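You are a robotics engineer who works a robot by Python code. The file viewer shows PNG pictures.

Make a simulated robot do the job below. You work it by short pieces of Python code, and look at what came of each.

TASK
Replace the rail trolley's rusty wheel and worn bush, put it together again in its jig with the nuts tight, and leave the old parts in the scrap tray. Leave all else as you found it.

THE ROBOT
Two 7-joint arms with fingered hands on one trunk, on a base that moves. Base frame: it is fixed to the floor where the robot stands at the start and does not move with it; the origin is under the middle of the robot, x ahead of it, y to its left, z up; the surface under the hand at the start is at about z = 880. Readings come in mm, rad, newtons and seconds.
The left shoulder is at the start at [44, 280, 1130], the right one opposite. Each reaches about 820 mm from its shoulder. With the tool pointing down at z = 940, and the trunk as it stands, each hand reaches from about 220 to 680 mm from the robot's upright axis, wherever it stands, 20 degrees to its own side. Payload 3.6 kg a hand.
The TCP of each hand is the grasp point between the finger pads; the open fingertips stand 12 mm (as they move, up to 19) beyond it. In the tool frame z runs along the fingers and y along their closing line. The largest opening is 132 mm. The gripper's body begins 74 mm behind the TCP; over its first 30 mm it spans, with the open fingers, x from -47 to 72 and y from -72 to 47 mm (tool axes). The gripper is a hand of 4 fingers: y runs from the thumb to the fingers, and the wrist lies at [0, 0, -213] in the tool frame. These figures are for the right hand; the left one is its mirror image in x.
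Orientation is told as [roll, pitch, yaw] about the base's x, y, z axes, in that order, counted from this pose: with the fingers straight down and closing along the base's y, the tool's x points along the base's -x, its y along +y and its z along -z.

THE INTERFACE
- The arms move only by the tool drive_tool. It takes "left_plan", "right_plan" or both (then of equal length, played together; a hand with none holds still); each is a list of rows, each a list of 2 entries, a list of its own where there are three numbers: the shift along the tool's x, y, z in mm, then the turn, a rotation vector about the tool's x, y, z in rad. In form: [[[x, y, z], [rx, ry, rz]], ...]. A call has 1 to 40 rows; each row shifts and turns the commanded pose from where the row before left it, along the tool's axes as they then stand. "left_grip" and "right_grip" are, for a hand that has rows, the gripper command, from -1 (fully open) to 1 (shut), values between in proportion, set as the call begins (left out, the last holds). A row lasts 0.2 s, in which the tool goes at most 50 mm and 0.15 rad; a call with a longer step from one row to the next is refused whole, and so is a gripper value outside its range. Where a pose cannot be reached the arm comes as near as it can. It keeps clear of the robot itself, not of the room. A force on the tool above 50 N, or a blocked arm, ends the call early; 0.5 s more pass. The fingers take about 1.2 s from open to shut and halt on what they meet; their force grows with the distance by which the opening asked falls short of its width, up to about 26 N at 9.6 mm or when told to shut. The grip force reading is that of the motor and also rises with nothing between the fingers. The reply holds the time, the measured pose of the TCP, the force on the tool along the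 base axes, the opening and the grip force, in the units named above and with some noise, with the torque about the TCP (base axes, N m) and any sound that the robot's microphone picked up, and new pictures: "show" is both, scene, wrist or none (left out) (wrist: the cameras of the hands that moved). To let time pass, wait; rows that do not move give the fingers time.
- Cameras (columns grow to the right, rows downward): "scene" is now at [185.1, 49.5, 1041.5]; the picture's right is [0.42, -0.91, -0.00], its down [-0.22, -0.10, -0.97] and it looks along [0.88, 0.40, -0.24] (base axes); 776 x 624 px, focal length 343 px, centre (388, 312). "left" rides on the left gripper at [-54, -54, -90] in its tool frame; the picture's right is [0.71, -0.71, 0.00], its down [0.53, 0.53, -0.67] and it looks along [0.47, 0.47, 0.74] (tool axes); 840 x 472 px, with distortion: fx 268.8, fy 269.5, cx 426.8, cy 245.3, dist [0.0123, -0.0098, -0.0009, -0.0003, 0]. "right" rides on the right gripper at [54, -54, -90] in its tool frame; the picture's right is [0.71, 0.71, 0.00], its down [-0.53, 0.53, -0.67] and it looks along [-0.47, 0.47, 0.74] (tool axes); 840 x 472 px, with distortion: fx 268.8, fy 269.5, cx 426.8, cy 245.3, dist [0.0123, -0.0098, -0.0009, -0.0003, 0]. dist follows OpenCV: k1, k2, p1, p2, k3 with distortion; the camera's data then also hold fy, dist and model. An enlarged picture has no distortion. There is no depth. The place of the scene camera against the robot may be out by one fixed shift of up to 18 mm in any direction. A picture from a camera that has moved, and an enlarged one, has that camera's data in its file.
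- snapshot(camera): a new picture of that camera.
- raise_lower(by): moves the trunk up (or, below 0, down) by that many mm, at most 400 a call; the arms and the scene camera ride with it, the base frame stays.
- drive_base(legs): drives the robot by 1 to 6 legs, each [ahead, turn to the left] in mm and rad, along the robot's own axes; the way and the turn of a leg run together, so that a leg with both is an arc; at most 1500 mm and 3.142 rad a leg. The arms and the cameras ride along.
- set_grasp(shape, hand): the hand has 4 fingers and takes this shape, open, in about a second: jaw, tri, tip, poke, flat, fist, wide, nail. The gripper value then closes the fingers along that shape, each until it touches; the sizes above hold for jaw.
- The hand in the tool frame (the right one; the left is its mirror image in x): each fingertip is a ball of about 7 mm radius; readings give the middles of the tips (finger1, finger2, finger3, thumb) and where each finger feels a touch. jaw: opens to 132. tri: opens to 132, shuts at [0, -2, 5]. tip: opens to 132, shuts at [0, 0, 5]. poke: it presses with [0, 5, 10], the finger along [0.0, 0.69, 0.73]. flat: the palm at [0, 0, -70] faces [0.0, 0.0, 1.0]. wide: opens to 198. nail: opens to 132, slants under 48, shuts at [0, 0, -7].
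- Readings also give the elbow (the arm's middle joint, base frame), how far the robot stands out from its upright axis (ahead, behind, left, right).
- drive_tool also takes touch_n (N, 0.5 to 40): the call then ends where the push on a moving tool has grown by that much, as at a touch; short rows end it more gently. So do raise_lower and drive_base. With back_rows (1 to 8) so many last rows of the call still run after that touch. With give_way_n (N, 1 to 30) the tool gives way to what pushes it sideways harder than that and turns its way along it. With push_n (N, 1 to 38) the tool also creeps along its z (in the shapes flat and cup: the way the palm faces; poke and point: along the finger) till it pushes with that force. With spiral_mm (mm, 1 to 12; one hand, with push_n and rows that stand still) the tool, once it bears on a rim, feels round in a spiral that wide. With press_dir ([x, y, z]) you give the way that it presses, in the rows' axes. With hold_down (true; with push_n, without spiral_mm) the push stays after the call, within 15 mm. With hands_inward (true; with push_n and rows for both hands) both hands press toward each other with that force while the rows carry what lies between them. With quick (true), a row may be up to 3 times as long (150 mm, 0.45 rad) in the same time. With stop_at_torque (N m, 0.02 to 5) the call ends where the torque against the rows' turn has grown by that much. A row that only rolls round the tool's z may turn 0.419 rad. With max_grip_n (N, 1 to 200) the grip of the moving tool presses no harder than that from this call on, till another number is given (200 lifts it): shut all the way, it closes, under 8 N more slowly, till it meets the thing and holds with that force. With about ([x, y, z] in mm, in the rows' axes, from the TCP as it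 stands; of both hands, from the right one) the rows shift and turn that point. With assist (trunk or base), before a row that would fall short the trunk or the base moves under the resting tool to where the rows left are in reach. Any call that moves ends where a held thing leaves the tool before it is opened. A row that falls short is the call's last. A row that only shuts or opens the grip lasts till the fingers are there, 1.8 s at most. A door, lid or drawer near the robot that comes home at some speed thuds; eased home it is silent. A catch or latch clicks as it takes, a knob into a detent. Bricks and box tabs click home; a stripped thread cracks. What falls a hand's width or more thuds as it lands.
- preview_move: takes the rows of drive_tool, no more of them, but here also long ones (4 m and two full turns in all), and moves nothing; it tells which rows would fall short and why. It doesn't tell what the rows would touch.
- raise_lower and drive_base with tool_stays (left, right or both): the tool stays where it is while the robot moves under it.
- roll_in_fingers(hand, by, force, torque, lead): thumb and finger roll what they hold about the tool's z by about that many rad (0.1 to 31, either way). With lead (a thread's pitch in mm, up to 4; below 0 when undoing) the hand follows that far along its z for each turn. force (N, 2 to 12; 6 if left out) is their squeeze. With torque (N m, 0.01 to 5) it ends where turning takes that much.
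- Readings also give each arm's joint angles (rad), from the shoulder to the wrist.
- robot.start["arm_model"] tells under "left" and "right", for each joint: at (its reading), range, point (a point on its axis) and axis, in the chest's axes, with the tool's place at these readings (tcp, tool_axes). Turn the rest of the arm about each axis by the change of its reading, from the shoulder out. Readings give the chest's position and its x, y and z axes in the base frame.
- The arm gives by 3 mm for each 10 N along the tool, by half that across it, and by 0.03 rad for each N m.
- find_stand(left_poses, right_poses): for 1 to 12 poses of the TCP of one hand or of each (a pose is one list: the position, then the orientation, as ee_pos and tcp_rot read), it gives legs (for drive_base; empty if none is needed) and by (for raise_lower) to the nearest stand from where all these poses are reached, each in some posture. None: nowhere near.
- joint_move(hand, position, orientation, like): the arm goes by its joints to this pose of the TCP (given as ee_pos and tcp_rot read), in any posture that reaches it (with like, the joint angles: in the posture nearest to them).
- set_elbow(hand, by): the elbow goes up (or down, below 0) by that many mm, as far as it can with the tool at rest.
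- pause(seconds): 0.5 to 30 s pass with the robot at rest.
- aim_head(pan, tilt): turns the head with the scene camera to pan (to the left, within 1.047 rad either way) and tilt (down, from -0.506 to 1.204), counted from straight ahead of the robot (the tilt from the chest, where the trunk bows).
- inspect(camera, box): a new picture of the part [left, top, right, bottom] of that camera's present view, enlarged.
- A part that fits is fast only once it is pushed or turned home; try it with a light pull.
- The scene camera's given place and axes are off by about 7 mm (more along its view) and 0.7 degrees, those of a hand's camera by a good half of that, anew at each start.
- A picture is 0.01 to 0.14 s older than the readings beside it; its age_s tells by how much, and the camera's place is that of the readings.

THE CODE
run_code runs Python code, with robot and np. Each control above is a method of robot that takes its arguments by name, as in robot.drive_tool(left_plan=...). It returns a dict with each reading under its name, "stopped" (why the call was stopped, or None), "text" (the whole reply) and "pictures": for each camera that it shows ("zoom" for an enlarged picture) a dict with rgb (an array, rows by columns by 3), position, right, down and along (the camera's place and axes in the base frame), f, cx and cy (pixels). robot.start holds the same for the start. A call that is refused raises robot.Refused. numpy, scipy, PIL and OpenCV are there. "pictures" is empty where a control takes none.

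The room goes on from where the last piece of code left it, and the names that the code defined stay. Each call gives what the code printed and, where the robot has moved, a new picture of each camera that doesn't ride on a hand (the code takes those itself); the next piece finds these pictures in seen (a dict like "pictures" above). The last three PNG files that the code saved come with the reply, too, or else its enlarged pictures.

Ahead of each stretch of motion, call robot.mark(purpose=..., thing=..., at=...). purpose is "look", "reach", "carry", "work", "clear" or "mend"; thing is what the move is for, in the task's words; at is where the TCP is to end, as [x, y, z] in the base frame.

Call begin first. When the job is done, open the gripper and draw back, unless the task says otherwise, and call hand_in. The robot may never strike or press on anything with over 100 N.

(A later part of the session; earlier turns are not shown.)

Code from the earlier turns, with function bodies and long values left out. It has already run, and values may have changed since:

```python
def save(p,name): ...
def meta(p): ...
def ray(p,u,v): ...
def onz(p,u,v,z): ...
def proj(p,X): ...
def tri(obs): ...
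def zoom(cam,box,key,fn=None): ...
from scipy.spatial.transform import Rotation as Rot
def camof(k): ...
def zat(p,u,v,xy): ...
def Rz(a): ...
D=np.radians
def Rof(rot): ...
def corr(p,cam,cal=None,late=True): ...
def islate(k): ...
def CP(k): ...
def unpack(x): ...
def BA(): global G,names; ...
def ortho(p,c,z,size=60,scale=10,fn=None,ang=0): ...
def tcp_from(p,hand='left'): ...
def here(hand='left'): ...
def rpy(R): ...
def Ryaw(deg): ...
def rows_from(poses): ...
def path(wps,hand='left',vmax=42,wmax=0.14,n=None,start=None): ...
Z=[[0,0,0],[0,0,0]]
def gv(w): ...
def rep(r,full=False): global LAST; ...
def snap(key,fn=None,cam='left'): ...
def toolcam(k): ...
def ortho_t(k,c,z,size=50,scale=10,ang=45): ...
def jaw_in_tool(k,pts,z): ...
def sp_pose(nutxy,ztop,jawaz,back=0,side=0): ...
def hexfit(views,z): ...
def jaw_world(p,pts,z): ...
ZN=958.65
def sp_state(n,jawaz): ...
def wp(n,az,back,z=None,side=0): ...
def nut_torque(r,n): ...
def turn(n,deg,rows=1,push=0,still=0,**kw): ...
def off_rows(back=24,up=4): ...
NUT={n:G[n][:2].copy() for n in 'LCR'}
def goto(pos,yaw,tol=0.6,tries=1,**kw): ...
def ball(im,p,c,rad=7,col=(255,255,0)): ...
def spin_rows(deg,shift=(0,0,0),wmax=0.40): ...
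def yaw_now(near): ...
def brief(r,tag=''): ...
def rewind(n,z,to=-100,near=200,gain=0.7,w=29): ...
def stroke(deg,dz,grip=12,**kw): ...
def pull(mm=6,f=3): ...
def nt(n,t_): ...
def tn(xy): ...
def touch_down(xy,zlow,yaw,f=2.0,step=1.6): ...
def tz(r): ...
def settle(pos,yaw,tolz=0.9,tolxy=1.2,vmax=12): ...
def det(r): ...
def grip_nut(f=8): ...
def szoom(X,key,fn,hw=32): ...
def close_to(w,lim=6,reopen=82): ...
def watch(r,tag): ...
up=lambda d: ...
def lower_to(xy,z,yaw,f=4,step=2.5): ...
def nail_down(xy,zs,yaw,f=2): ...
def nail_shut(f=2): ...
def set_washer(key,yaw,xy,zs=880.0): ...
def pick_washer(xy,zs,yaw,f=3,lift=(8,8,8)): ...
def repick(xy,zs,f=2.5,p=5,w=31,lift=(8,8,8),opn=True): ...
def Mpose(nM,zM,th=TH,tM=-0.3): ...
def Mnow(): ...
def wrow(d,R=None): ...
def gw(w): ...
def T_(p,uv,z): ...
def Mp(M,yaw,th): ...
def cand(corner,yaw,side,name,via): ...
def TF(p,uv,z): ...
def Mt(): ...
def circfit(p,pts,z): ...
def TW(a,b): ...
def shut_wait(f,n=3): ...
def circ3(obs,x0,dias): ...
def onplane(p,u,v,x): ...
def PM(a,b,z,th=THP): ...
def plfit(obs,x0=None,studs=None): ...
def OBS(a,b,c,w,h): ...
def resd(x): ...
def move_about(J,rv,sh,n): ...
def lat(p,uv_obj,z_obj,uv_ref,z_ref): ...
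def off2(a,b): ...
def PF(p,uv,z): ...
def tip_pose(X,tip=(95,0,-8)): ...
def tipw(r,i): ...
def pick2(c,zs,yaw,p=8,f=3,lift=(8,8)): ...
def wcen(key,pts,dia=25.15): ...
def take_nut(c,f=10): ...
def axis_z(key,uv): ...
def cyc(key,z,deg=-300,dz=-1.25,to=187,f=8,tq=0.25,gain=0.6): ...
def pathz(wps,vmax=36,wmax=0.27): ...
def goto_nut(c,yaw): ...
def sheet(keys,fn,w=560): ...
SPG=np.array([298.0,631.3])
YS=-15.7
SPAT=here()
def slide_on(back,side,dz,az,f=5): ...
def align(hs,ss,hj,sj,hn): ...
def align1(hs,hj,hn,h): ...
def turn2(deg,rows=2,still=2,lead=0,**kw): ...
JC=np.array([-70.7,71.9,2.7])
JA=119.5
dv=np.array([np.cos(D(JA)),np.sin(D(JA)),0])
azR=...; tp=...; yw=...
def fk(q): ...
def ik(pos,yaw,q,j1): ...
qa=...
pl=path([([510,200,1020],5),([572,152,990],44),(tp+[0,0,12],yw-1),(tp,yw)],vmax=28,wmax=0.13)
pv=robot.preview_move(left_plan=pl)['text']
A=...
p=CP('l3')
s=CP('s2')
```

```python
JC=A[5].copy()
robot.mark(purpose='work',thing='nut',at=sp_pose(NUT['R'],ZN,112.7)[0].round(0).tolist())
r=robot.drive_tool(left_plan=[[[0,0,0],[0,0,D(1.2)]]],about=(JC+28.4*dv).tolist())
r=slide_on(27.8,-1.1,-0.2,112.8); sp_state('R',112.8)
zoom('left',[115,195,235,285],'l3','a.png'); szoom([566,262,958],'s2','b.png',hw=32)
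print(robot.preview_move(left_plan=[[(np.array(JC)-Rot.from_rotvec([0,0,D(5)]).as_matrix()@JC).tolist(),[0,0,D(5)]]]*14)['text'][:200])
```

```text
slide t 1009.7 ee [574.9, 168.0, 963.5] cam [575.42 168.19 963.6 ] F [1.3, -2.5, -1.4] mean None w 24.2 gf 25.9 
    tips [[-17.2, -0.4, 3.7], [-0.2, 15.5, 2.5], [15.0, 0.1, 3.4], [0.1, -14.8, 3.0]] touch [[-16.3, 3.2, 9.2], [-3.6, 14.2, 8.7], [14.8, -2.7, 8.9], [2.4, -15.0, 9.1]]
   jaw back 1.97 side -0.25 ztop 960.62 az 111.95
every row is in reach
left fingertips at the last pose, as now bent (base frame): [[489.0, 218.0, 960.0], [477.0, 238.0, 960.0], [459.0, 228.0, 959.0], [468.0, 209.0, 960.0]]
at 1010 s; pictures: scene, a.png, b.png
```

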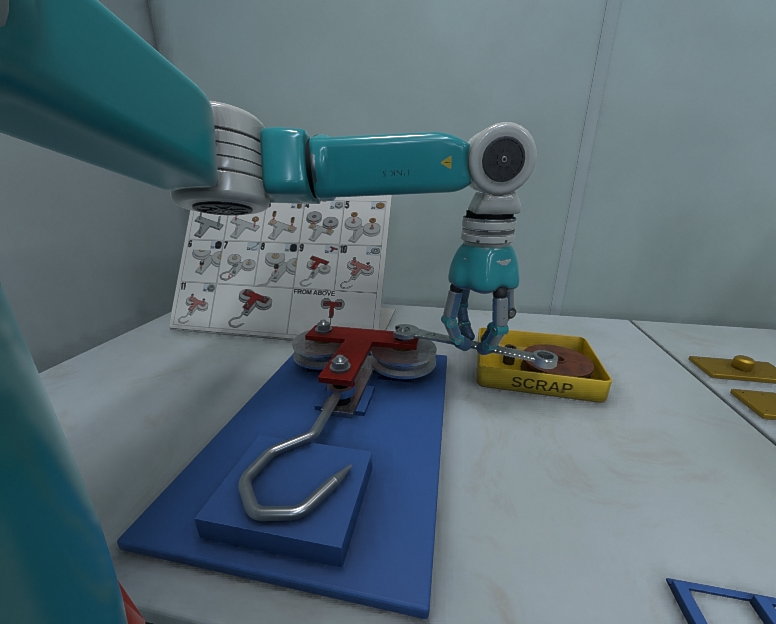

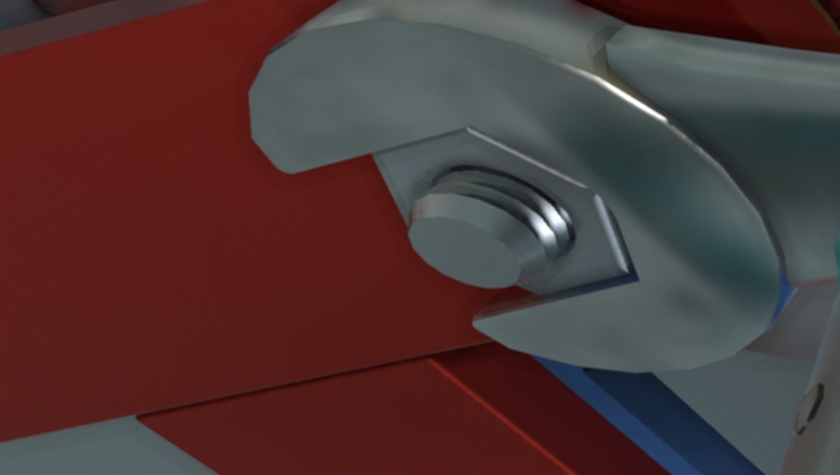

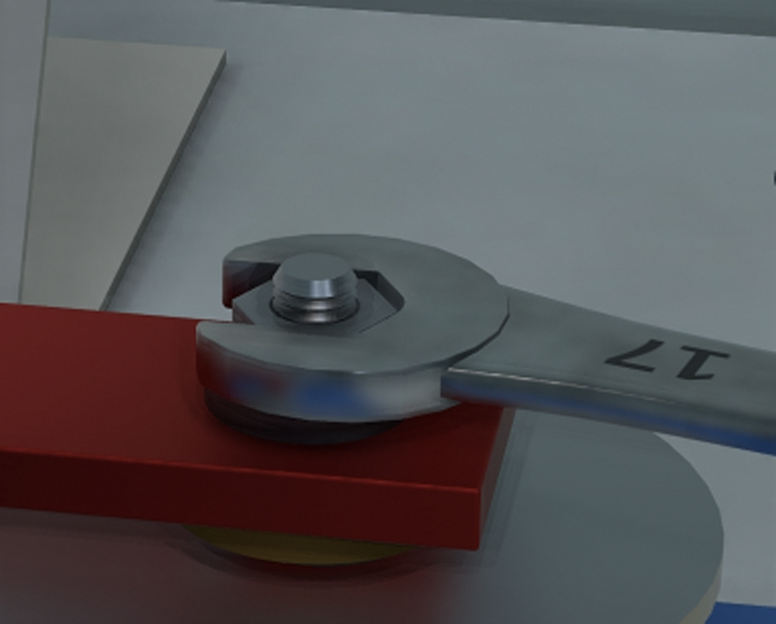

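```python
import inspect as _i
print(here()[0] if isinstance(here(),tuple) else here())
print(dv,JC,JA)
```

```text
[575.42 168.19 963.6 ]
[-0.49  0.87  0.  ] [-70.46  72.17   3.25] 119.5
at 1010 s; pictures: none, as the robot has not moved
```

```python
robot.mark(purpose="work",thing="nut (tighten with spanner)",at=[520,185,963])
r,T=turn2(-35,rows=8,lead=0.5,touch_n=15)
print(r['text'][:900])
```

```text
yaw 17.7  T 1.34 F [ 3.46 -7.83 -0.7 ] M [-0.02, -0.04, 0.67] w 24.2  []
time_s: 1012.7
left_ee_pos: [516.4, 176.9, 964.1]
left_tcp_rot: [0.003, -0.002, 0.308]
left_force: [3.7, -8.2, -1.4]
left_mean force: [3.46, -7.83, -0.7]
left_moment: [-0.02, -0.04, 0.67]
left_grip_width: 24.2
left_finger_force: 25.5
left_shape: jaw
left_fingertips: [[-17.2, -0.4, 3.7], [-0.2, 15.5, 2.5], [15.0, 0.1, 3.4], [0.6, -14.1, 3.3]]
left_touch: [[-15.6, 3.0, 8.4], [-3.1, 14.1, 8.2], [13.6, -2.8, 8.6], [2.8, -16.1, 9.2]]
left_joint angles: [0.761, 1.157, -0.829, 1.925, -1.826, 1.569, -0.04]
left_elbow: [388.7, 438.7, 1185.5]
right_ee_pos: [269.4, -331.8, 1233.6]
right_tcp_rot: [0.0, 0.001, -0.378]
right_force: [-0.1, -0.3, -0.2]
right_mean force: [0.11, -0.22, -0.27]
right_moment: [-0.03, 0.0, 0.01]
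right_grip_width: 131.7
right_finger_force: 0.1
right_shape: jaw
right_fingertips: [[71.6, -0.2, 5.2], [-0.2, 72.3, 5.2], [-72.1, -0.5, 4.2], [0.0, -73.3, 5.0]]
right_joint angles: [1
at 1013 s; pictures: scene
```

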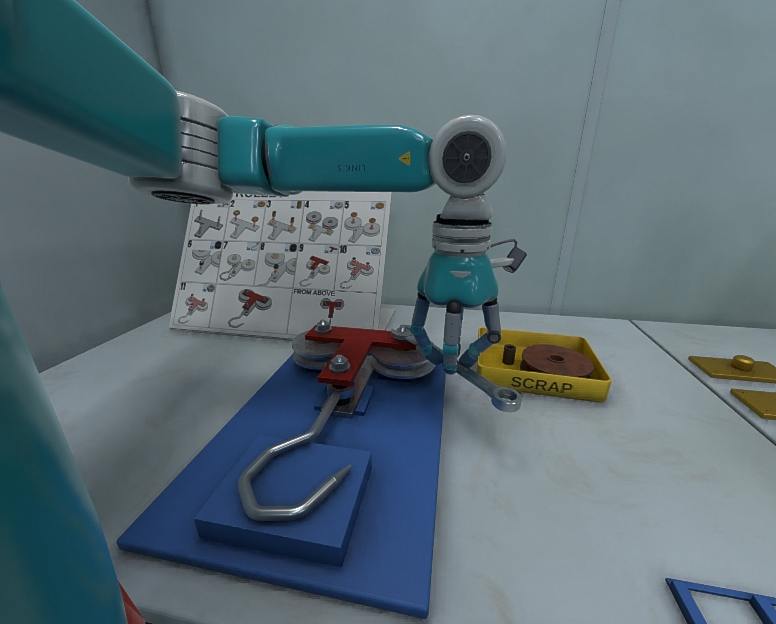

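```python
r,T=turn2(-3.5,rows=1,lead=0.05,touch_n=15)
p=robot.snapshot(camera='left')
from PIL import Image
Image.fromarray(p['pictures']['left']['rgb']).save('l.png')
```

```text
yaw 14.6  T 1.32 F [ 3.12 -7.24 -0.74] M [-0.04, -0.06, 0.68] w 24.2  []
at 1014 s; pictures: scene, l.png
```

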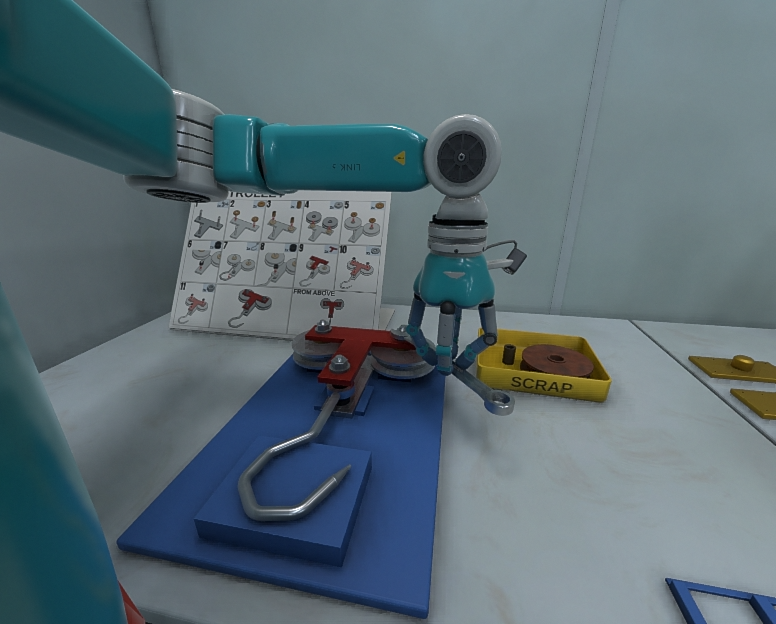

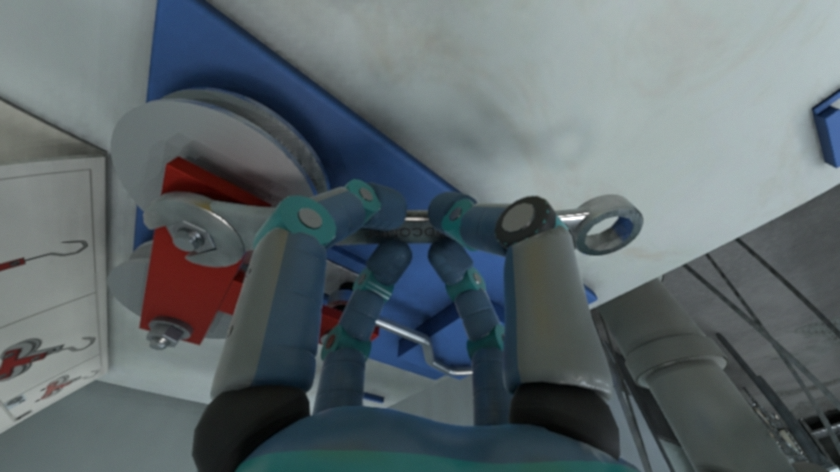

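```python
r,T=turn2(-6,rows=2,lead=0.1,touch_n=15)
print(r['left_fingertips'],r['left_ee_pos'])
z=robot.inspect(camera='left',box=[130,160,330,290])
Image.fromarray(z['pictures']['zoom']['rgb']).save('z.png')
```

```text
yaw 8.6  T 1.55 F [ 2.81 -9.01 -0.67] M [-0.04, -0.02, 0.79] w 24.2  []
[[-17.2, -0.4, 3.7], [-0.2, 15.5, 2.5], [15.0, 0.1, 3.4], [0.6, -14.1, 3.3]] [502.4, 185.5, 962.6]
at 1015 s; pictures: scene, z.png
```

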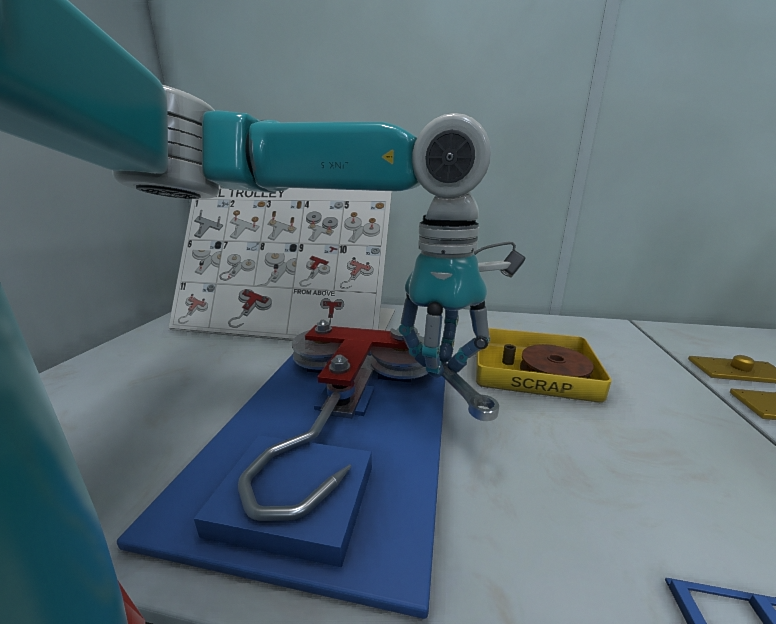

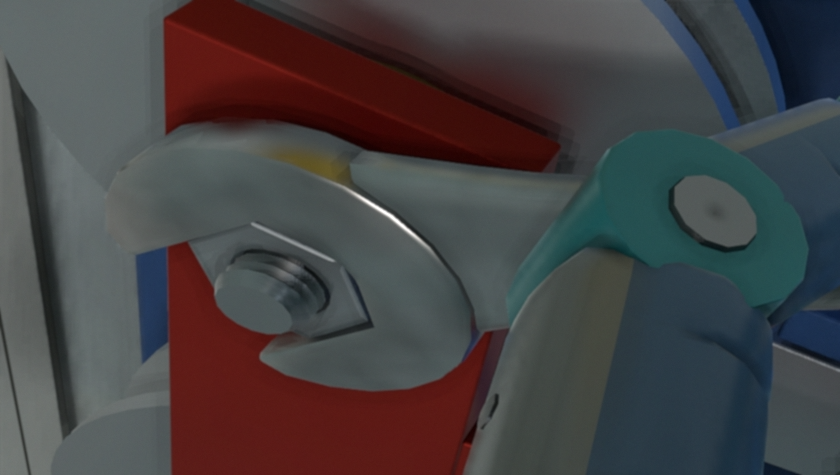

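```python
t,R=here()
off=t+R@(-dv*23)+np.array([0,0,7])
robot.mark(purpose="clear",thing="spanner (off the nut)",at=off.round().tolist())
r,T=turn2(3.3,rows=1,still=0,lead=-1)
rows=[[(-dv*b+np.array([0,0,-u])).tolist(),[0,0,0]] for b,u in ((3,.3),(5,.7),(7,2),(8,4))]
pv=robot.preview_move(left_plan=rows); print(pv['text'][:200])
if pv['text'].startswith('every row'):
    r=robot.drive_tool(left_plan=rows,touch_n=8)
    print(r['stopped'],r['left_ee_pos'],r['left_tcp_rot'],r['left_force'],r['left_moment'],r['left_grip_width'],r['left_joint angles'])
p=robot.snapshot(camera='left')
Image.fromarray(p['pictures']['left']['rgb']).save('l.png')
print(SPG, SPAT if 'SPAT' in globals() else None, YS)
```

```text
yaw 10.6  T 0.06 F [-3.2 -4.2  0. ] M [-0.02, -0.03, 0.09] w 24.2  []
every row is in reach
left fingertips at the last pose, as now bent (base frame): [[516.0, 167.0, 966.0], [496.0, 178.0, 967.0], [484.0, 161.0, 965.0], [502.0, 149.0, 965.0]]
None [499.5, 164.2, 970.4] [0.006, 0.004, 0.182] [-0.2, -0.2, -0.7] [0.02, 0.04, 0.05] 24.2 [0.785, 1.141, -0.841, 1.981, -1.815, 1.597, -0.093]
[298.  631.3] (array([293.3 , 635.13, 893.62]), array([[-0.96,  0.27, -0.01],
       [ 0.27,  0.96,  0.  ],
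       [ 0.01,  0.  , -1.  ]])) -15.7
at 1017 s; pictures: scene, l.png
```

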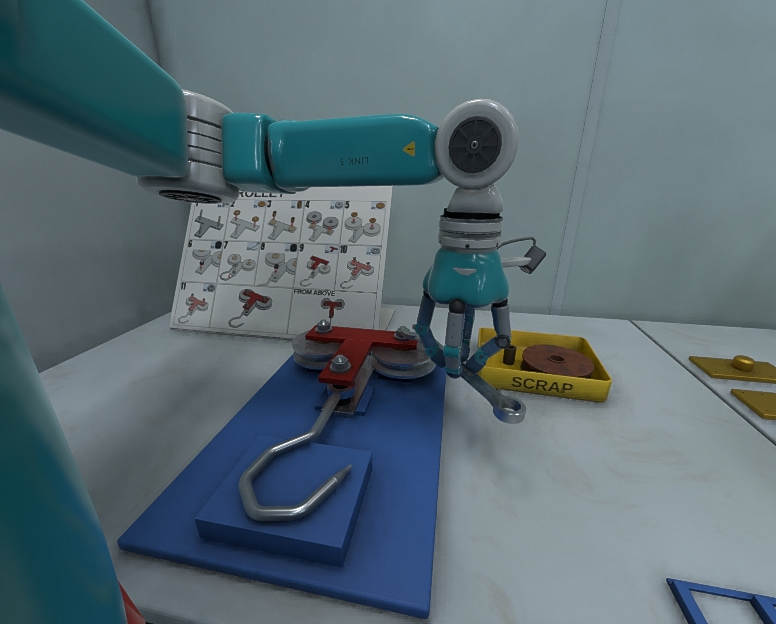

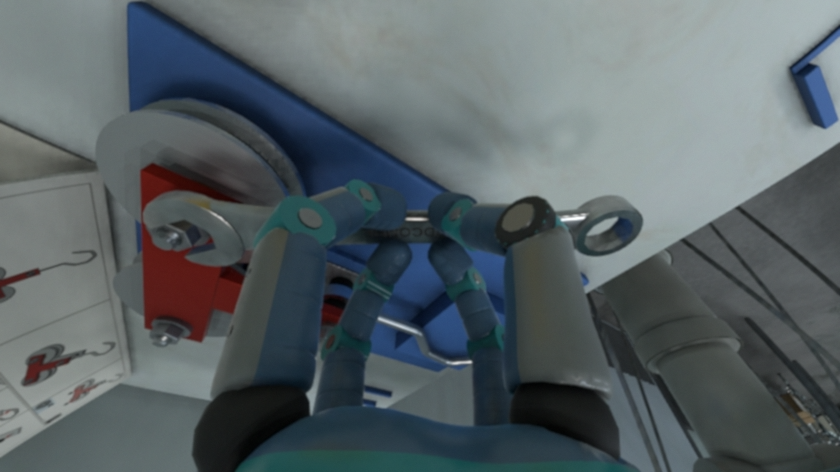

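```python
rows=path([((490,170,992),9),((440,325,1000),0),((335,560,985),-12),((298,634,935),YS),((296.5,635.5,908),YS)],vmax=40)
pv=robot.preview_move(left_plan=rows); print(len(rows),pv['text'][:300])
if pv['text'].startswith('every row'):
    robot.mark(purpose="carry",thing="spanner (back to its place)",at=[297,635,894])
    r=robot.drive_tool(left_plan=rows)
    print(r['stopped'],r['left_ee_pos'],r['left_tcp_rot'],r['left_force'],r['left_moment'],r['left_grip_width'],r['left_joint angles'])
p=robot.snapshot(camera='left')
Image.fromarray(p['pictures']['left']['rgb']).save('l.png')
```

```text
17 every row is in reach
left fingertips at the last pose, as now bent (base frame): [[312.0, 631.0, 902.0], [300.0, 651.0, 902.0], [281.0, 640.0, 901.0], [291.0, 622.0, 901.0]]
None [294.1, 636.7, 903.8] [0.005, 0.002, -0.272] [-0.4, -0.1, -1.1] [0.0, 0.02, 0.01] 24.2 [0.679, 2.121, -2.073, 1.772, -0.637, 0.363, -2.492]
at 1021 s; pictures: scene, l.png
```

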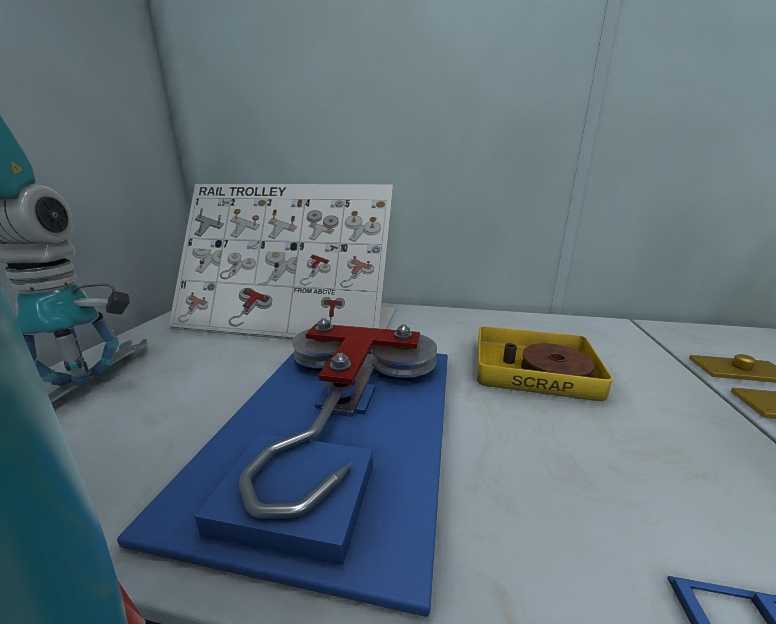

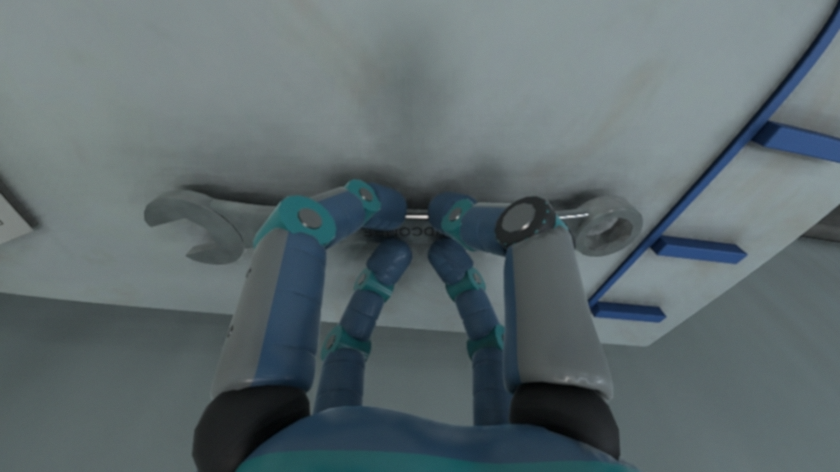

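```python
t,R=here()
d=np.array([296.5,635.5,891.5])-t
rows=[wrow(d*k,R) for k in (0.4,0.3,0.15,0.15)]
r=robot.drive_tool(left_plan=rows,touch_n=3)
print(r['stopped'],r['left_ee_pos'],r['left_tcp_rot'],r['left_force'],r['left_moment'],r['left_grip_width'])
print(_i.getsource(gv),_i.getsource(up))
```

```text
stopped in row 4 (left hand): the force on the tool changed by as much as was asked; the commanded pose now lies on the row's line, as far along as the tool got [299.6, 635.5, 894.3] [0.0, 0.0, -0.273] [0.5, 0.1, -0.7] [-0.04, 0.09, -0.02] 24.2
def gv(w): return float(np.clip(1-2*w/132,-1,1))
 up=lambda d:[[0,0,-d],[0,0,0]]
at 1022 s; pictures: scene
```

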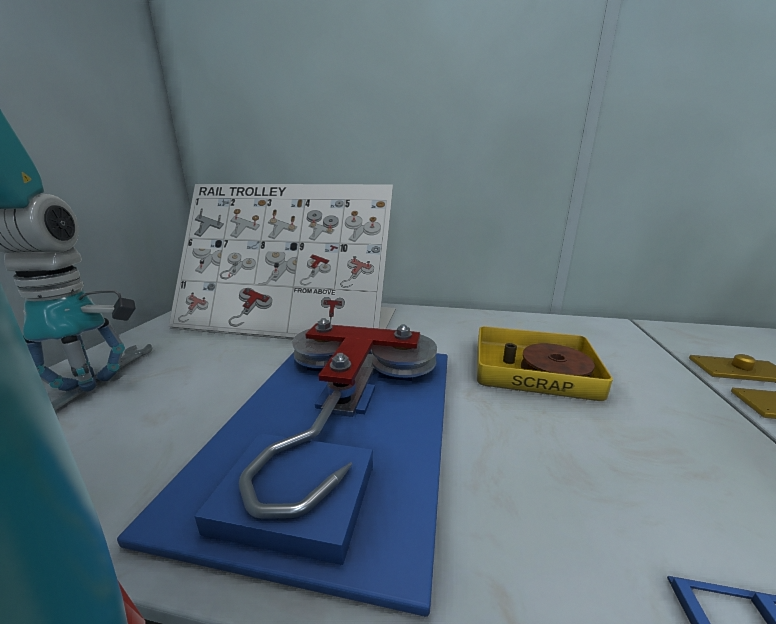

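```python
robot.mark(purpose="clear",thing="spanner",at=[300,620,1020])
r=robot.drive_tool(left_plan=[Z,up(1),up(2)],left_grip=gv(44))
print(r['stopped'],r['left_ee_pos'],r['left_force'],r['left_grip_width'],r['left_fingertips'],r.get('left_touch'))
rows=path([((299.5,635.5,935),YS),((300,620,1020),YS)],vmax=40)
pv=robot.preview_move(left_plan=rows); print(len(rows),pv['text'][:100])
if pv['text'].startswith('every row') and r['left_grip_width']>35:
    r=robot.drive_tool(left_plan=rows[:2])
    r=robot.drive_tool(left_plan=rows[2:],left_grip=-1)
    print(r['stopped'],r['left_ee_pos'],r['left_force'],r['left_grip_width'])
p=robot.snapshot(camera='left')
Image.fromarray(p['pictures']['left']['rgb']).save('l.png')
```

```text
None [296.9, 634.8, 897.6] [0.6, 0.1, 0.5] 43.5 [[-28.9, 0.6, 5.4], [-0.4, 27.2, 5.2], [28.9, -0.1, 4.8], [0.2, -28.7, 5.0]] None
6 every row is in reach
left fingertips at the last pose, as now bent (base frame): [[328.0, 612.0, 10
None [298.9, 618.2, 1020.6] [-0.3, -0.6, -0.5] 131.5
at 1026 s; pictures: scene, l.png
```

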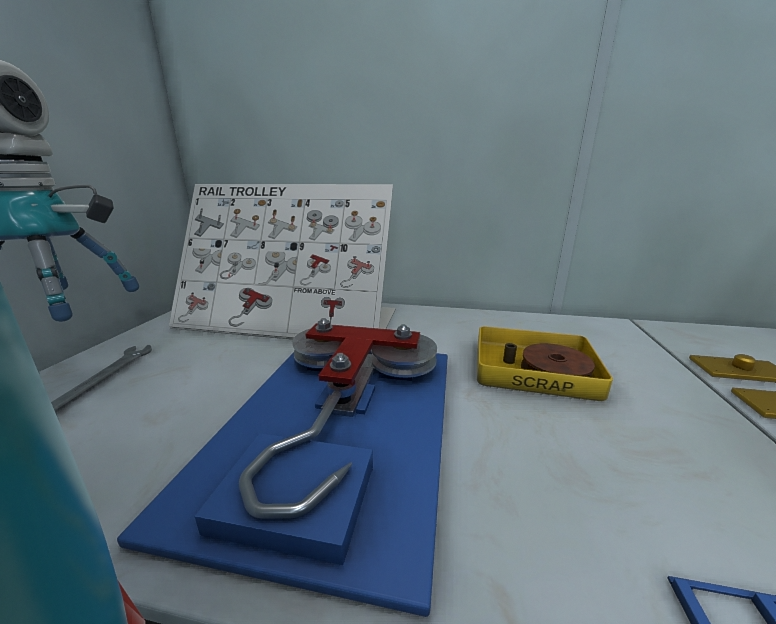

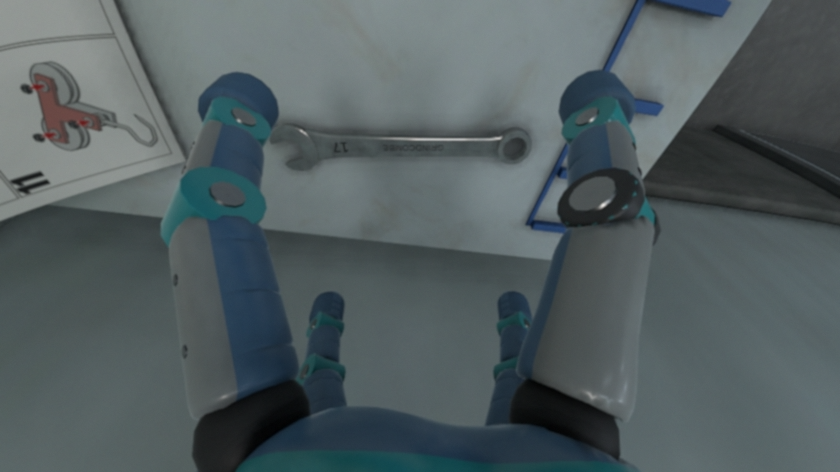

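```python
a=robot.inspect(camera='scene',box=[280,300,450,425])['pictures']['zoom']['rgb']
b=robot.inspect(camera='scene',box=[465,305,625,420])['pictures']['zoom']['rgb']
c=robot.inspect(camera='scene',box=[165,180,400,340])['pictures']['zoom']['rgb']
Image.fromarray(a).resize((a.shape[1]*3//2,a.shape[0]*3//2),Image.LANCZOS).save('a.png')
Image.fromarray(c).resize((c.shape[1]*3//2,c.shape[0]*3//2),Image.LANCZOS).save('c.png')
s0=robot.start['pictures']['scene']['rgb']
H=max(b.shape[0],s0.shape[0]); im=np.zeros((H,b.shape[1]+s0.shape[1],3),np.uint8); im[:b.shape[0],:b.shape[1]]=b; im[:s0.shape[0],b.shape[1]:]=s0
Image.fromarray(im).save('b.png')
```

```text
at 1026 s; pictures: a.png, c.png, b.png
```

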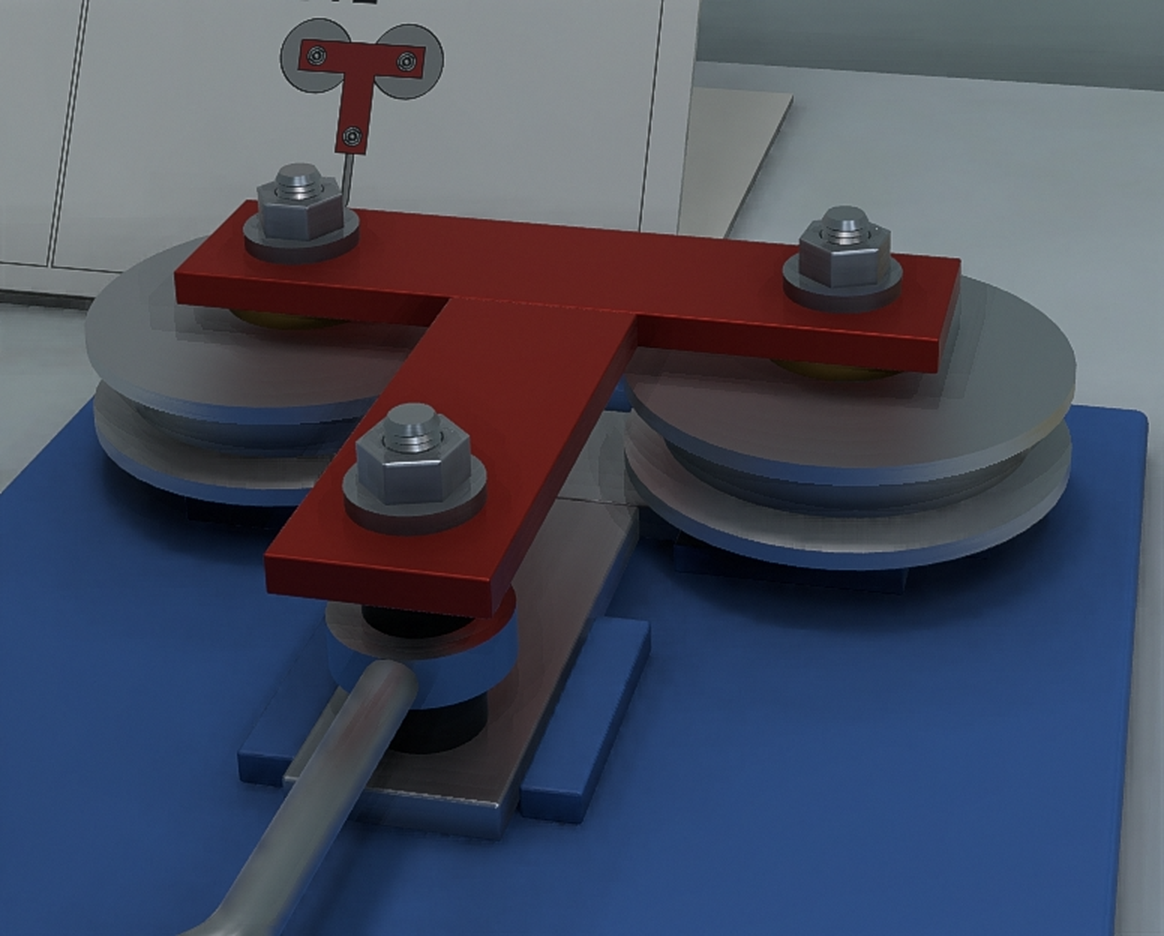

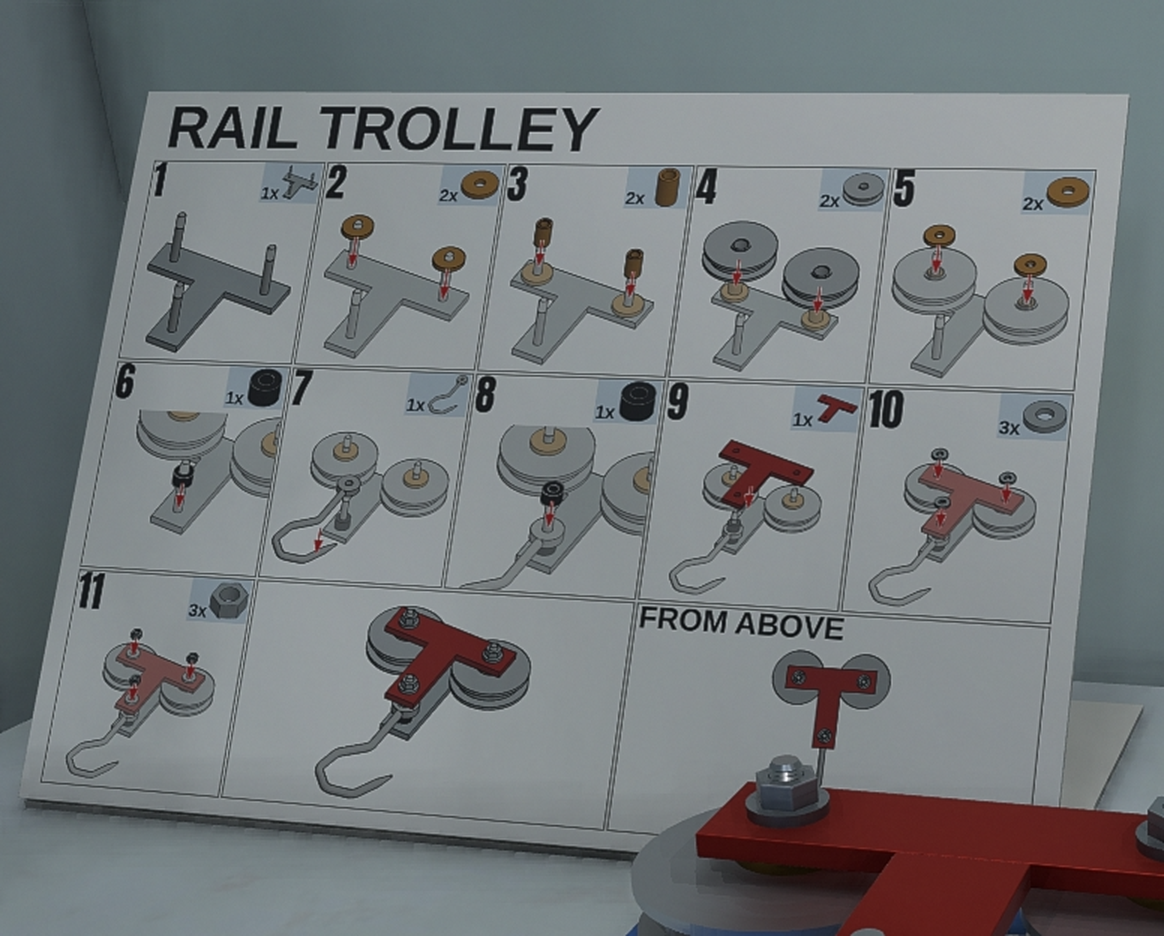

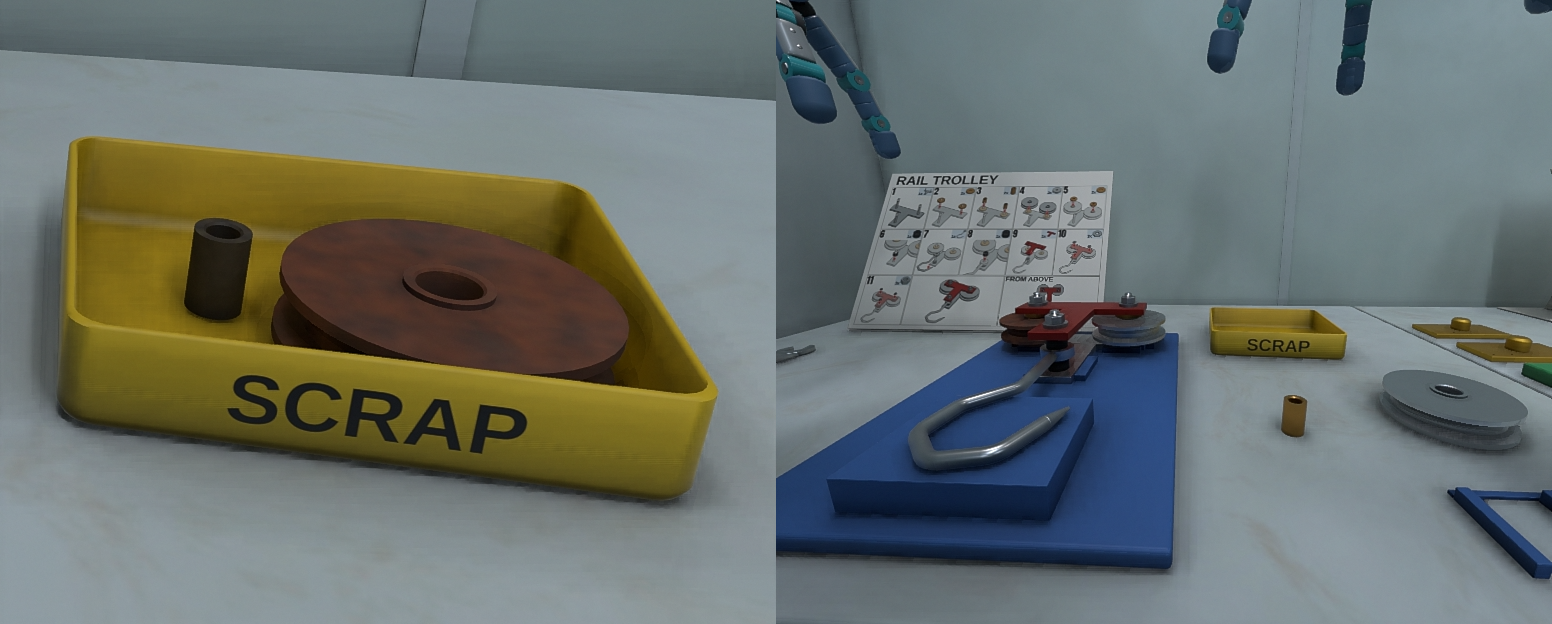

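Request:
hand_in()

```text
Handed in.
```

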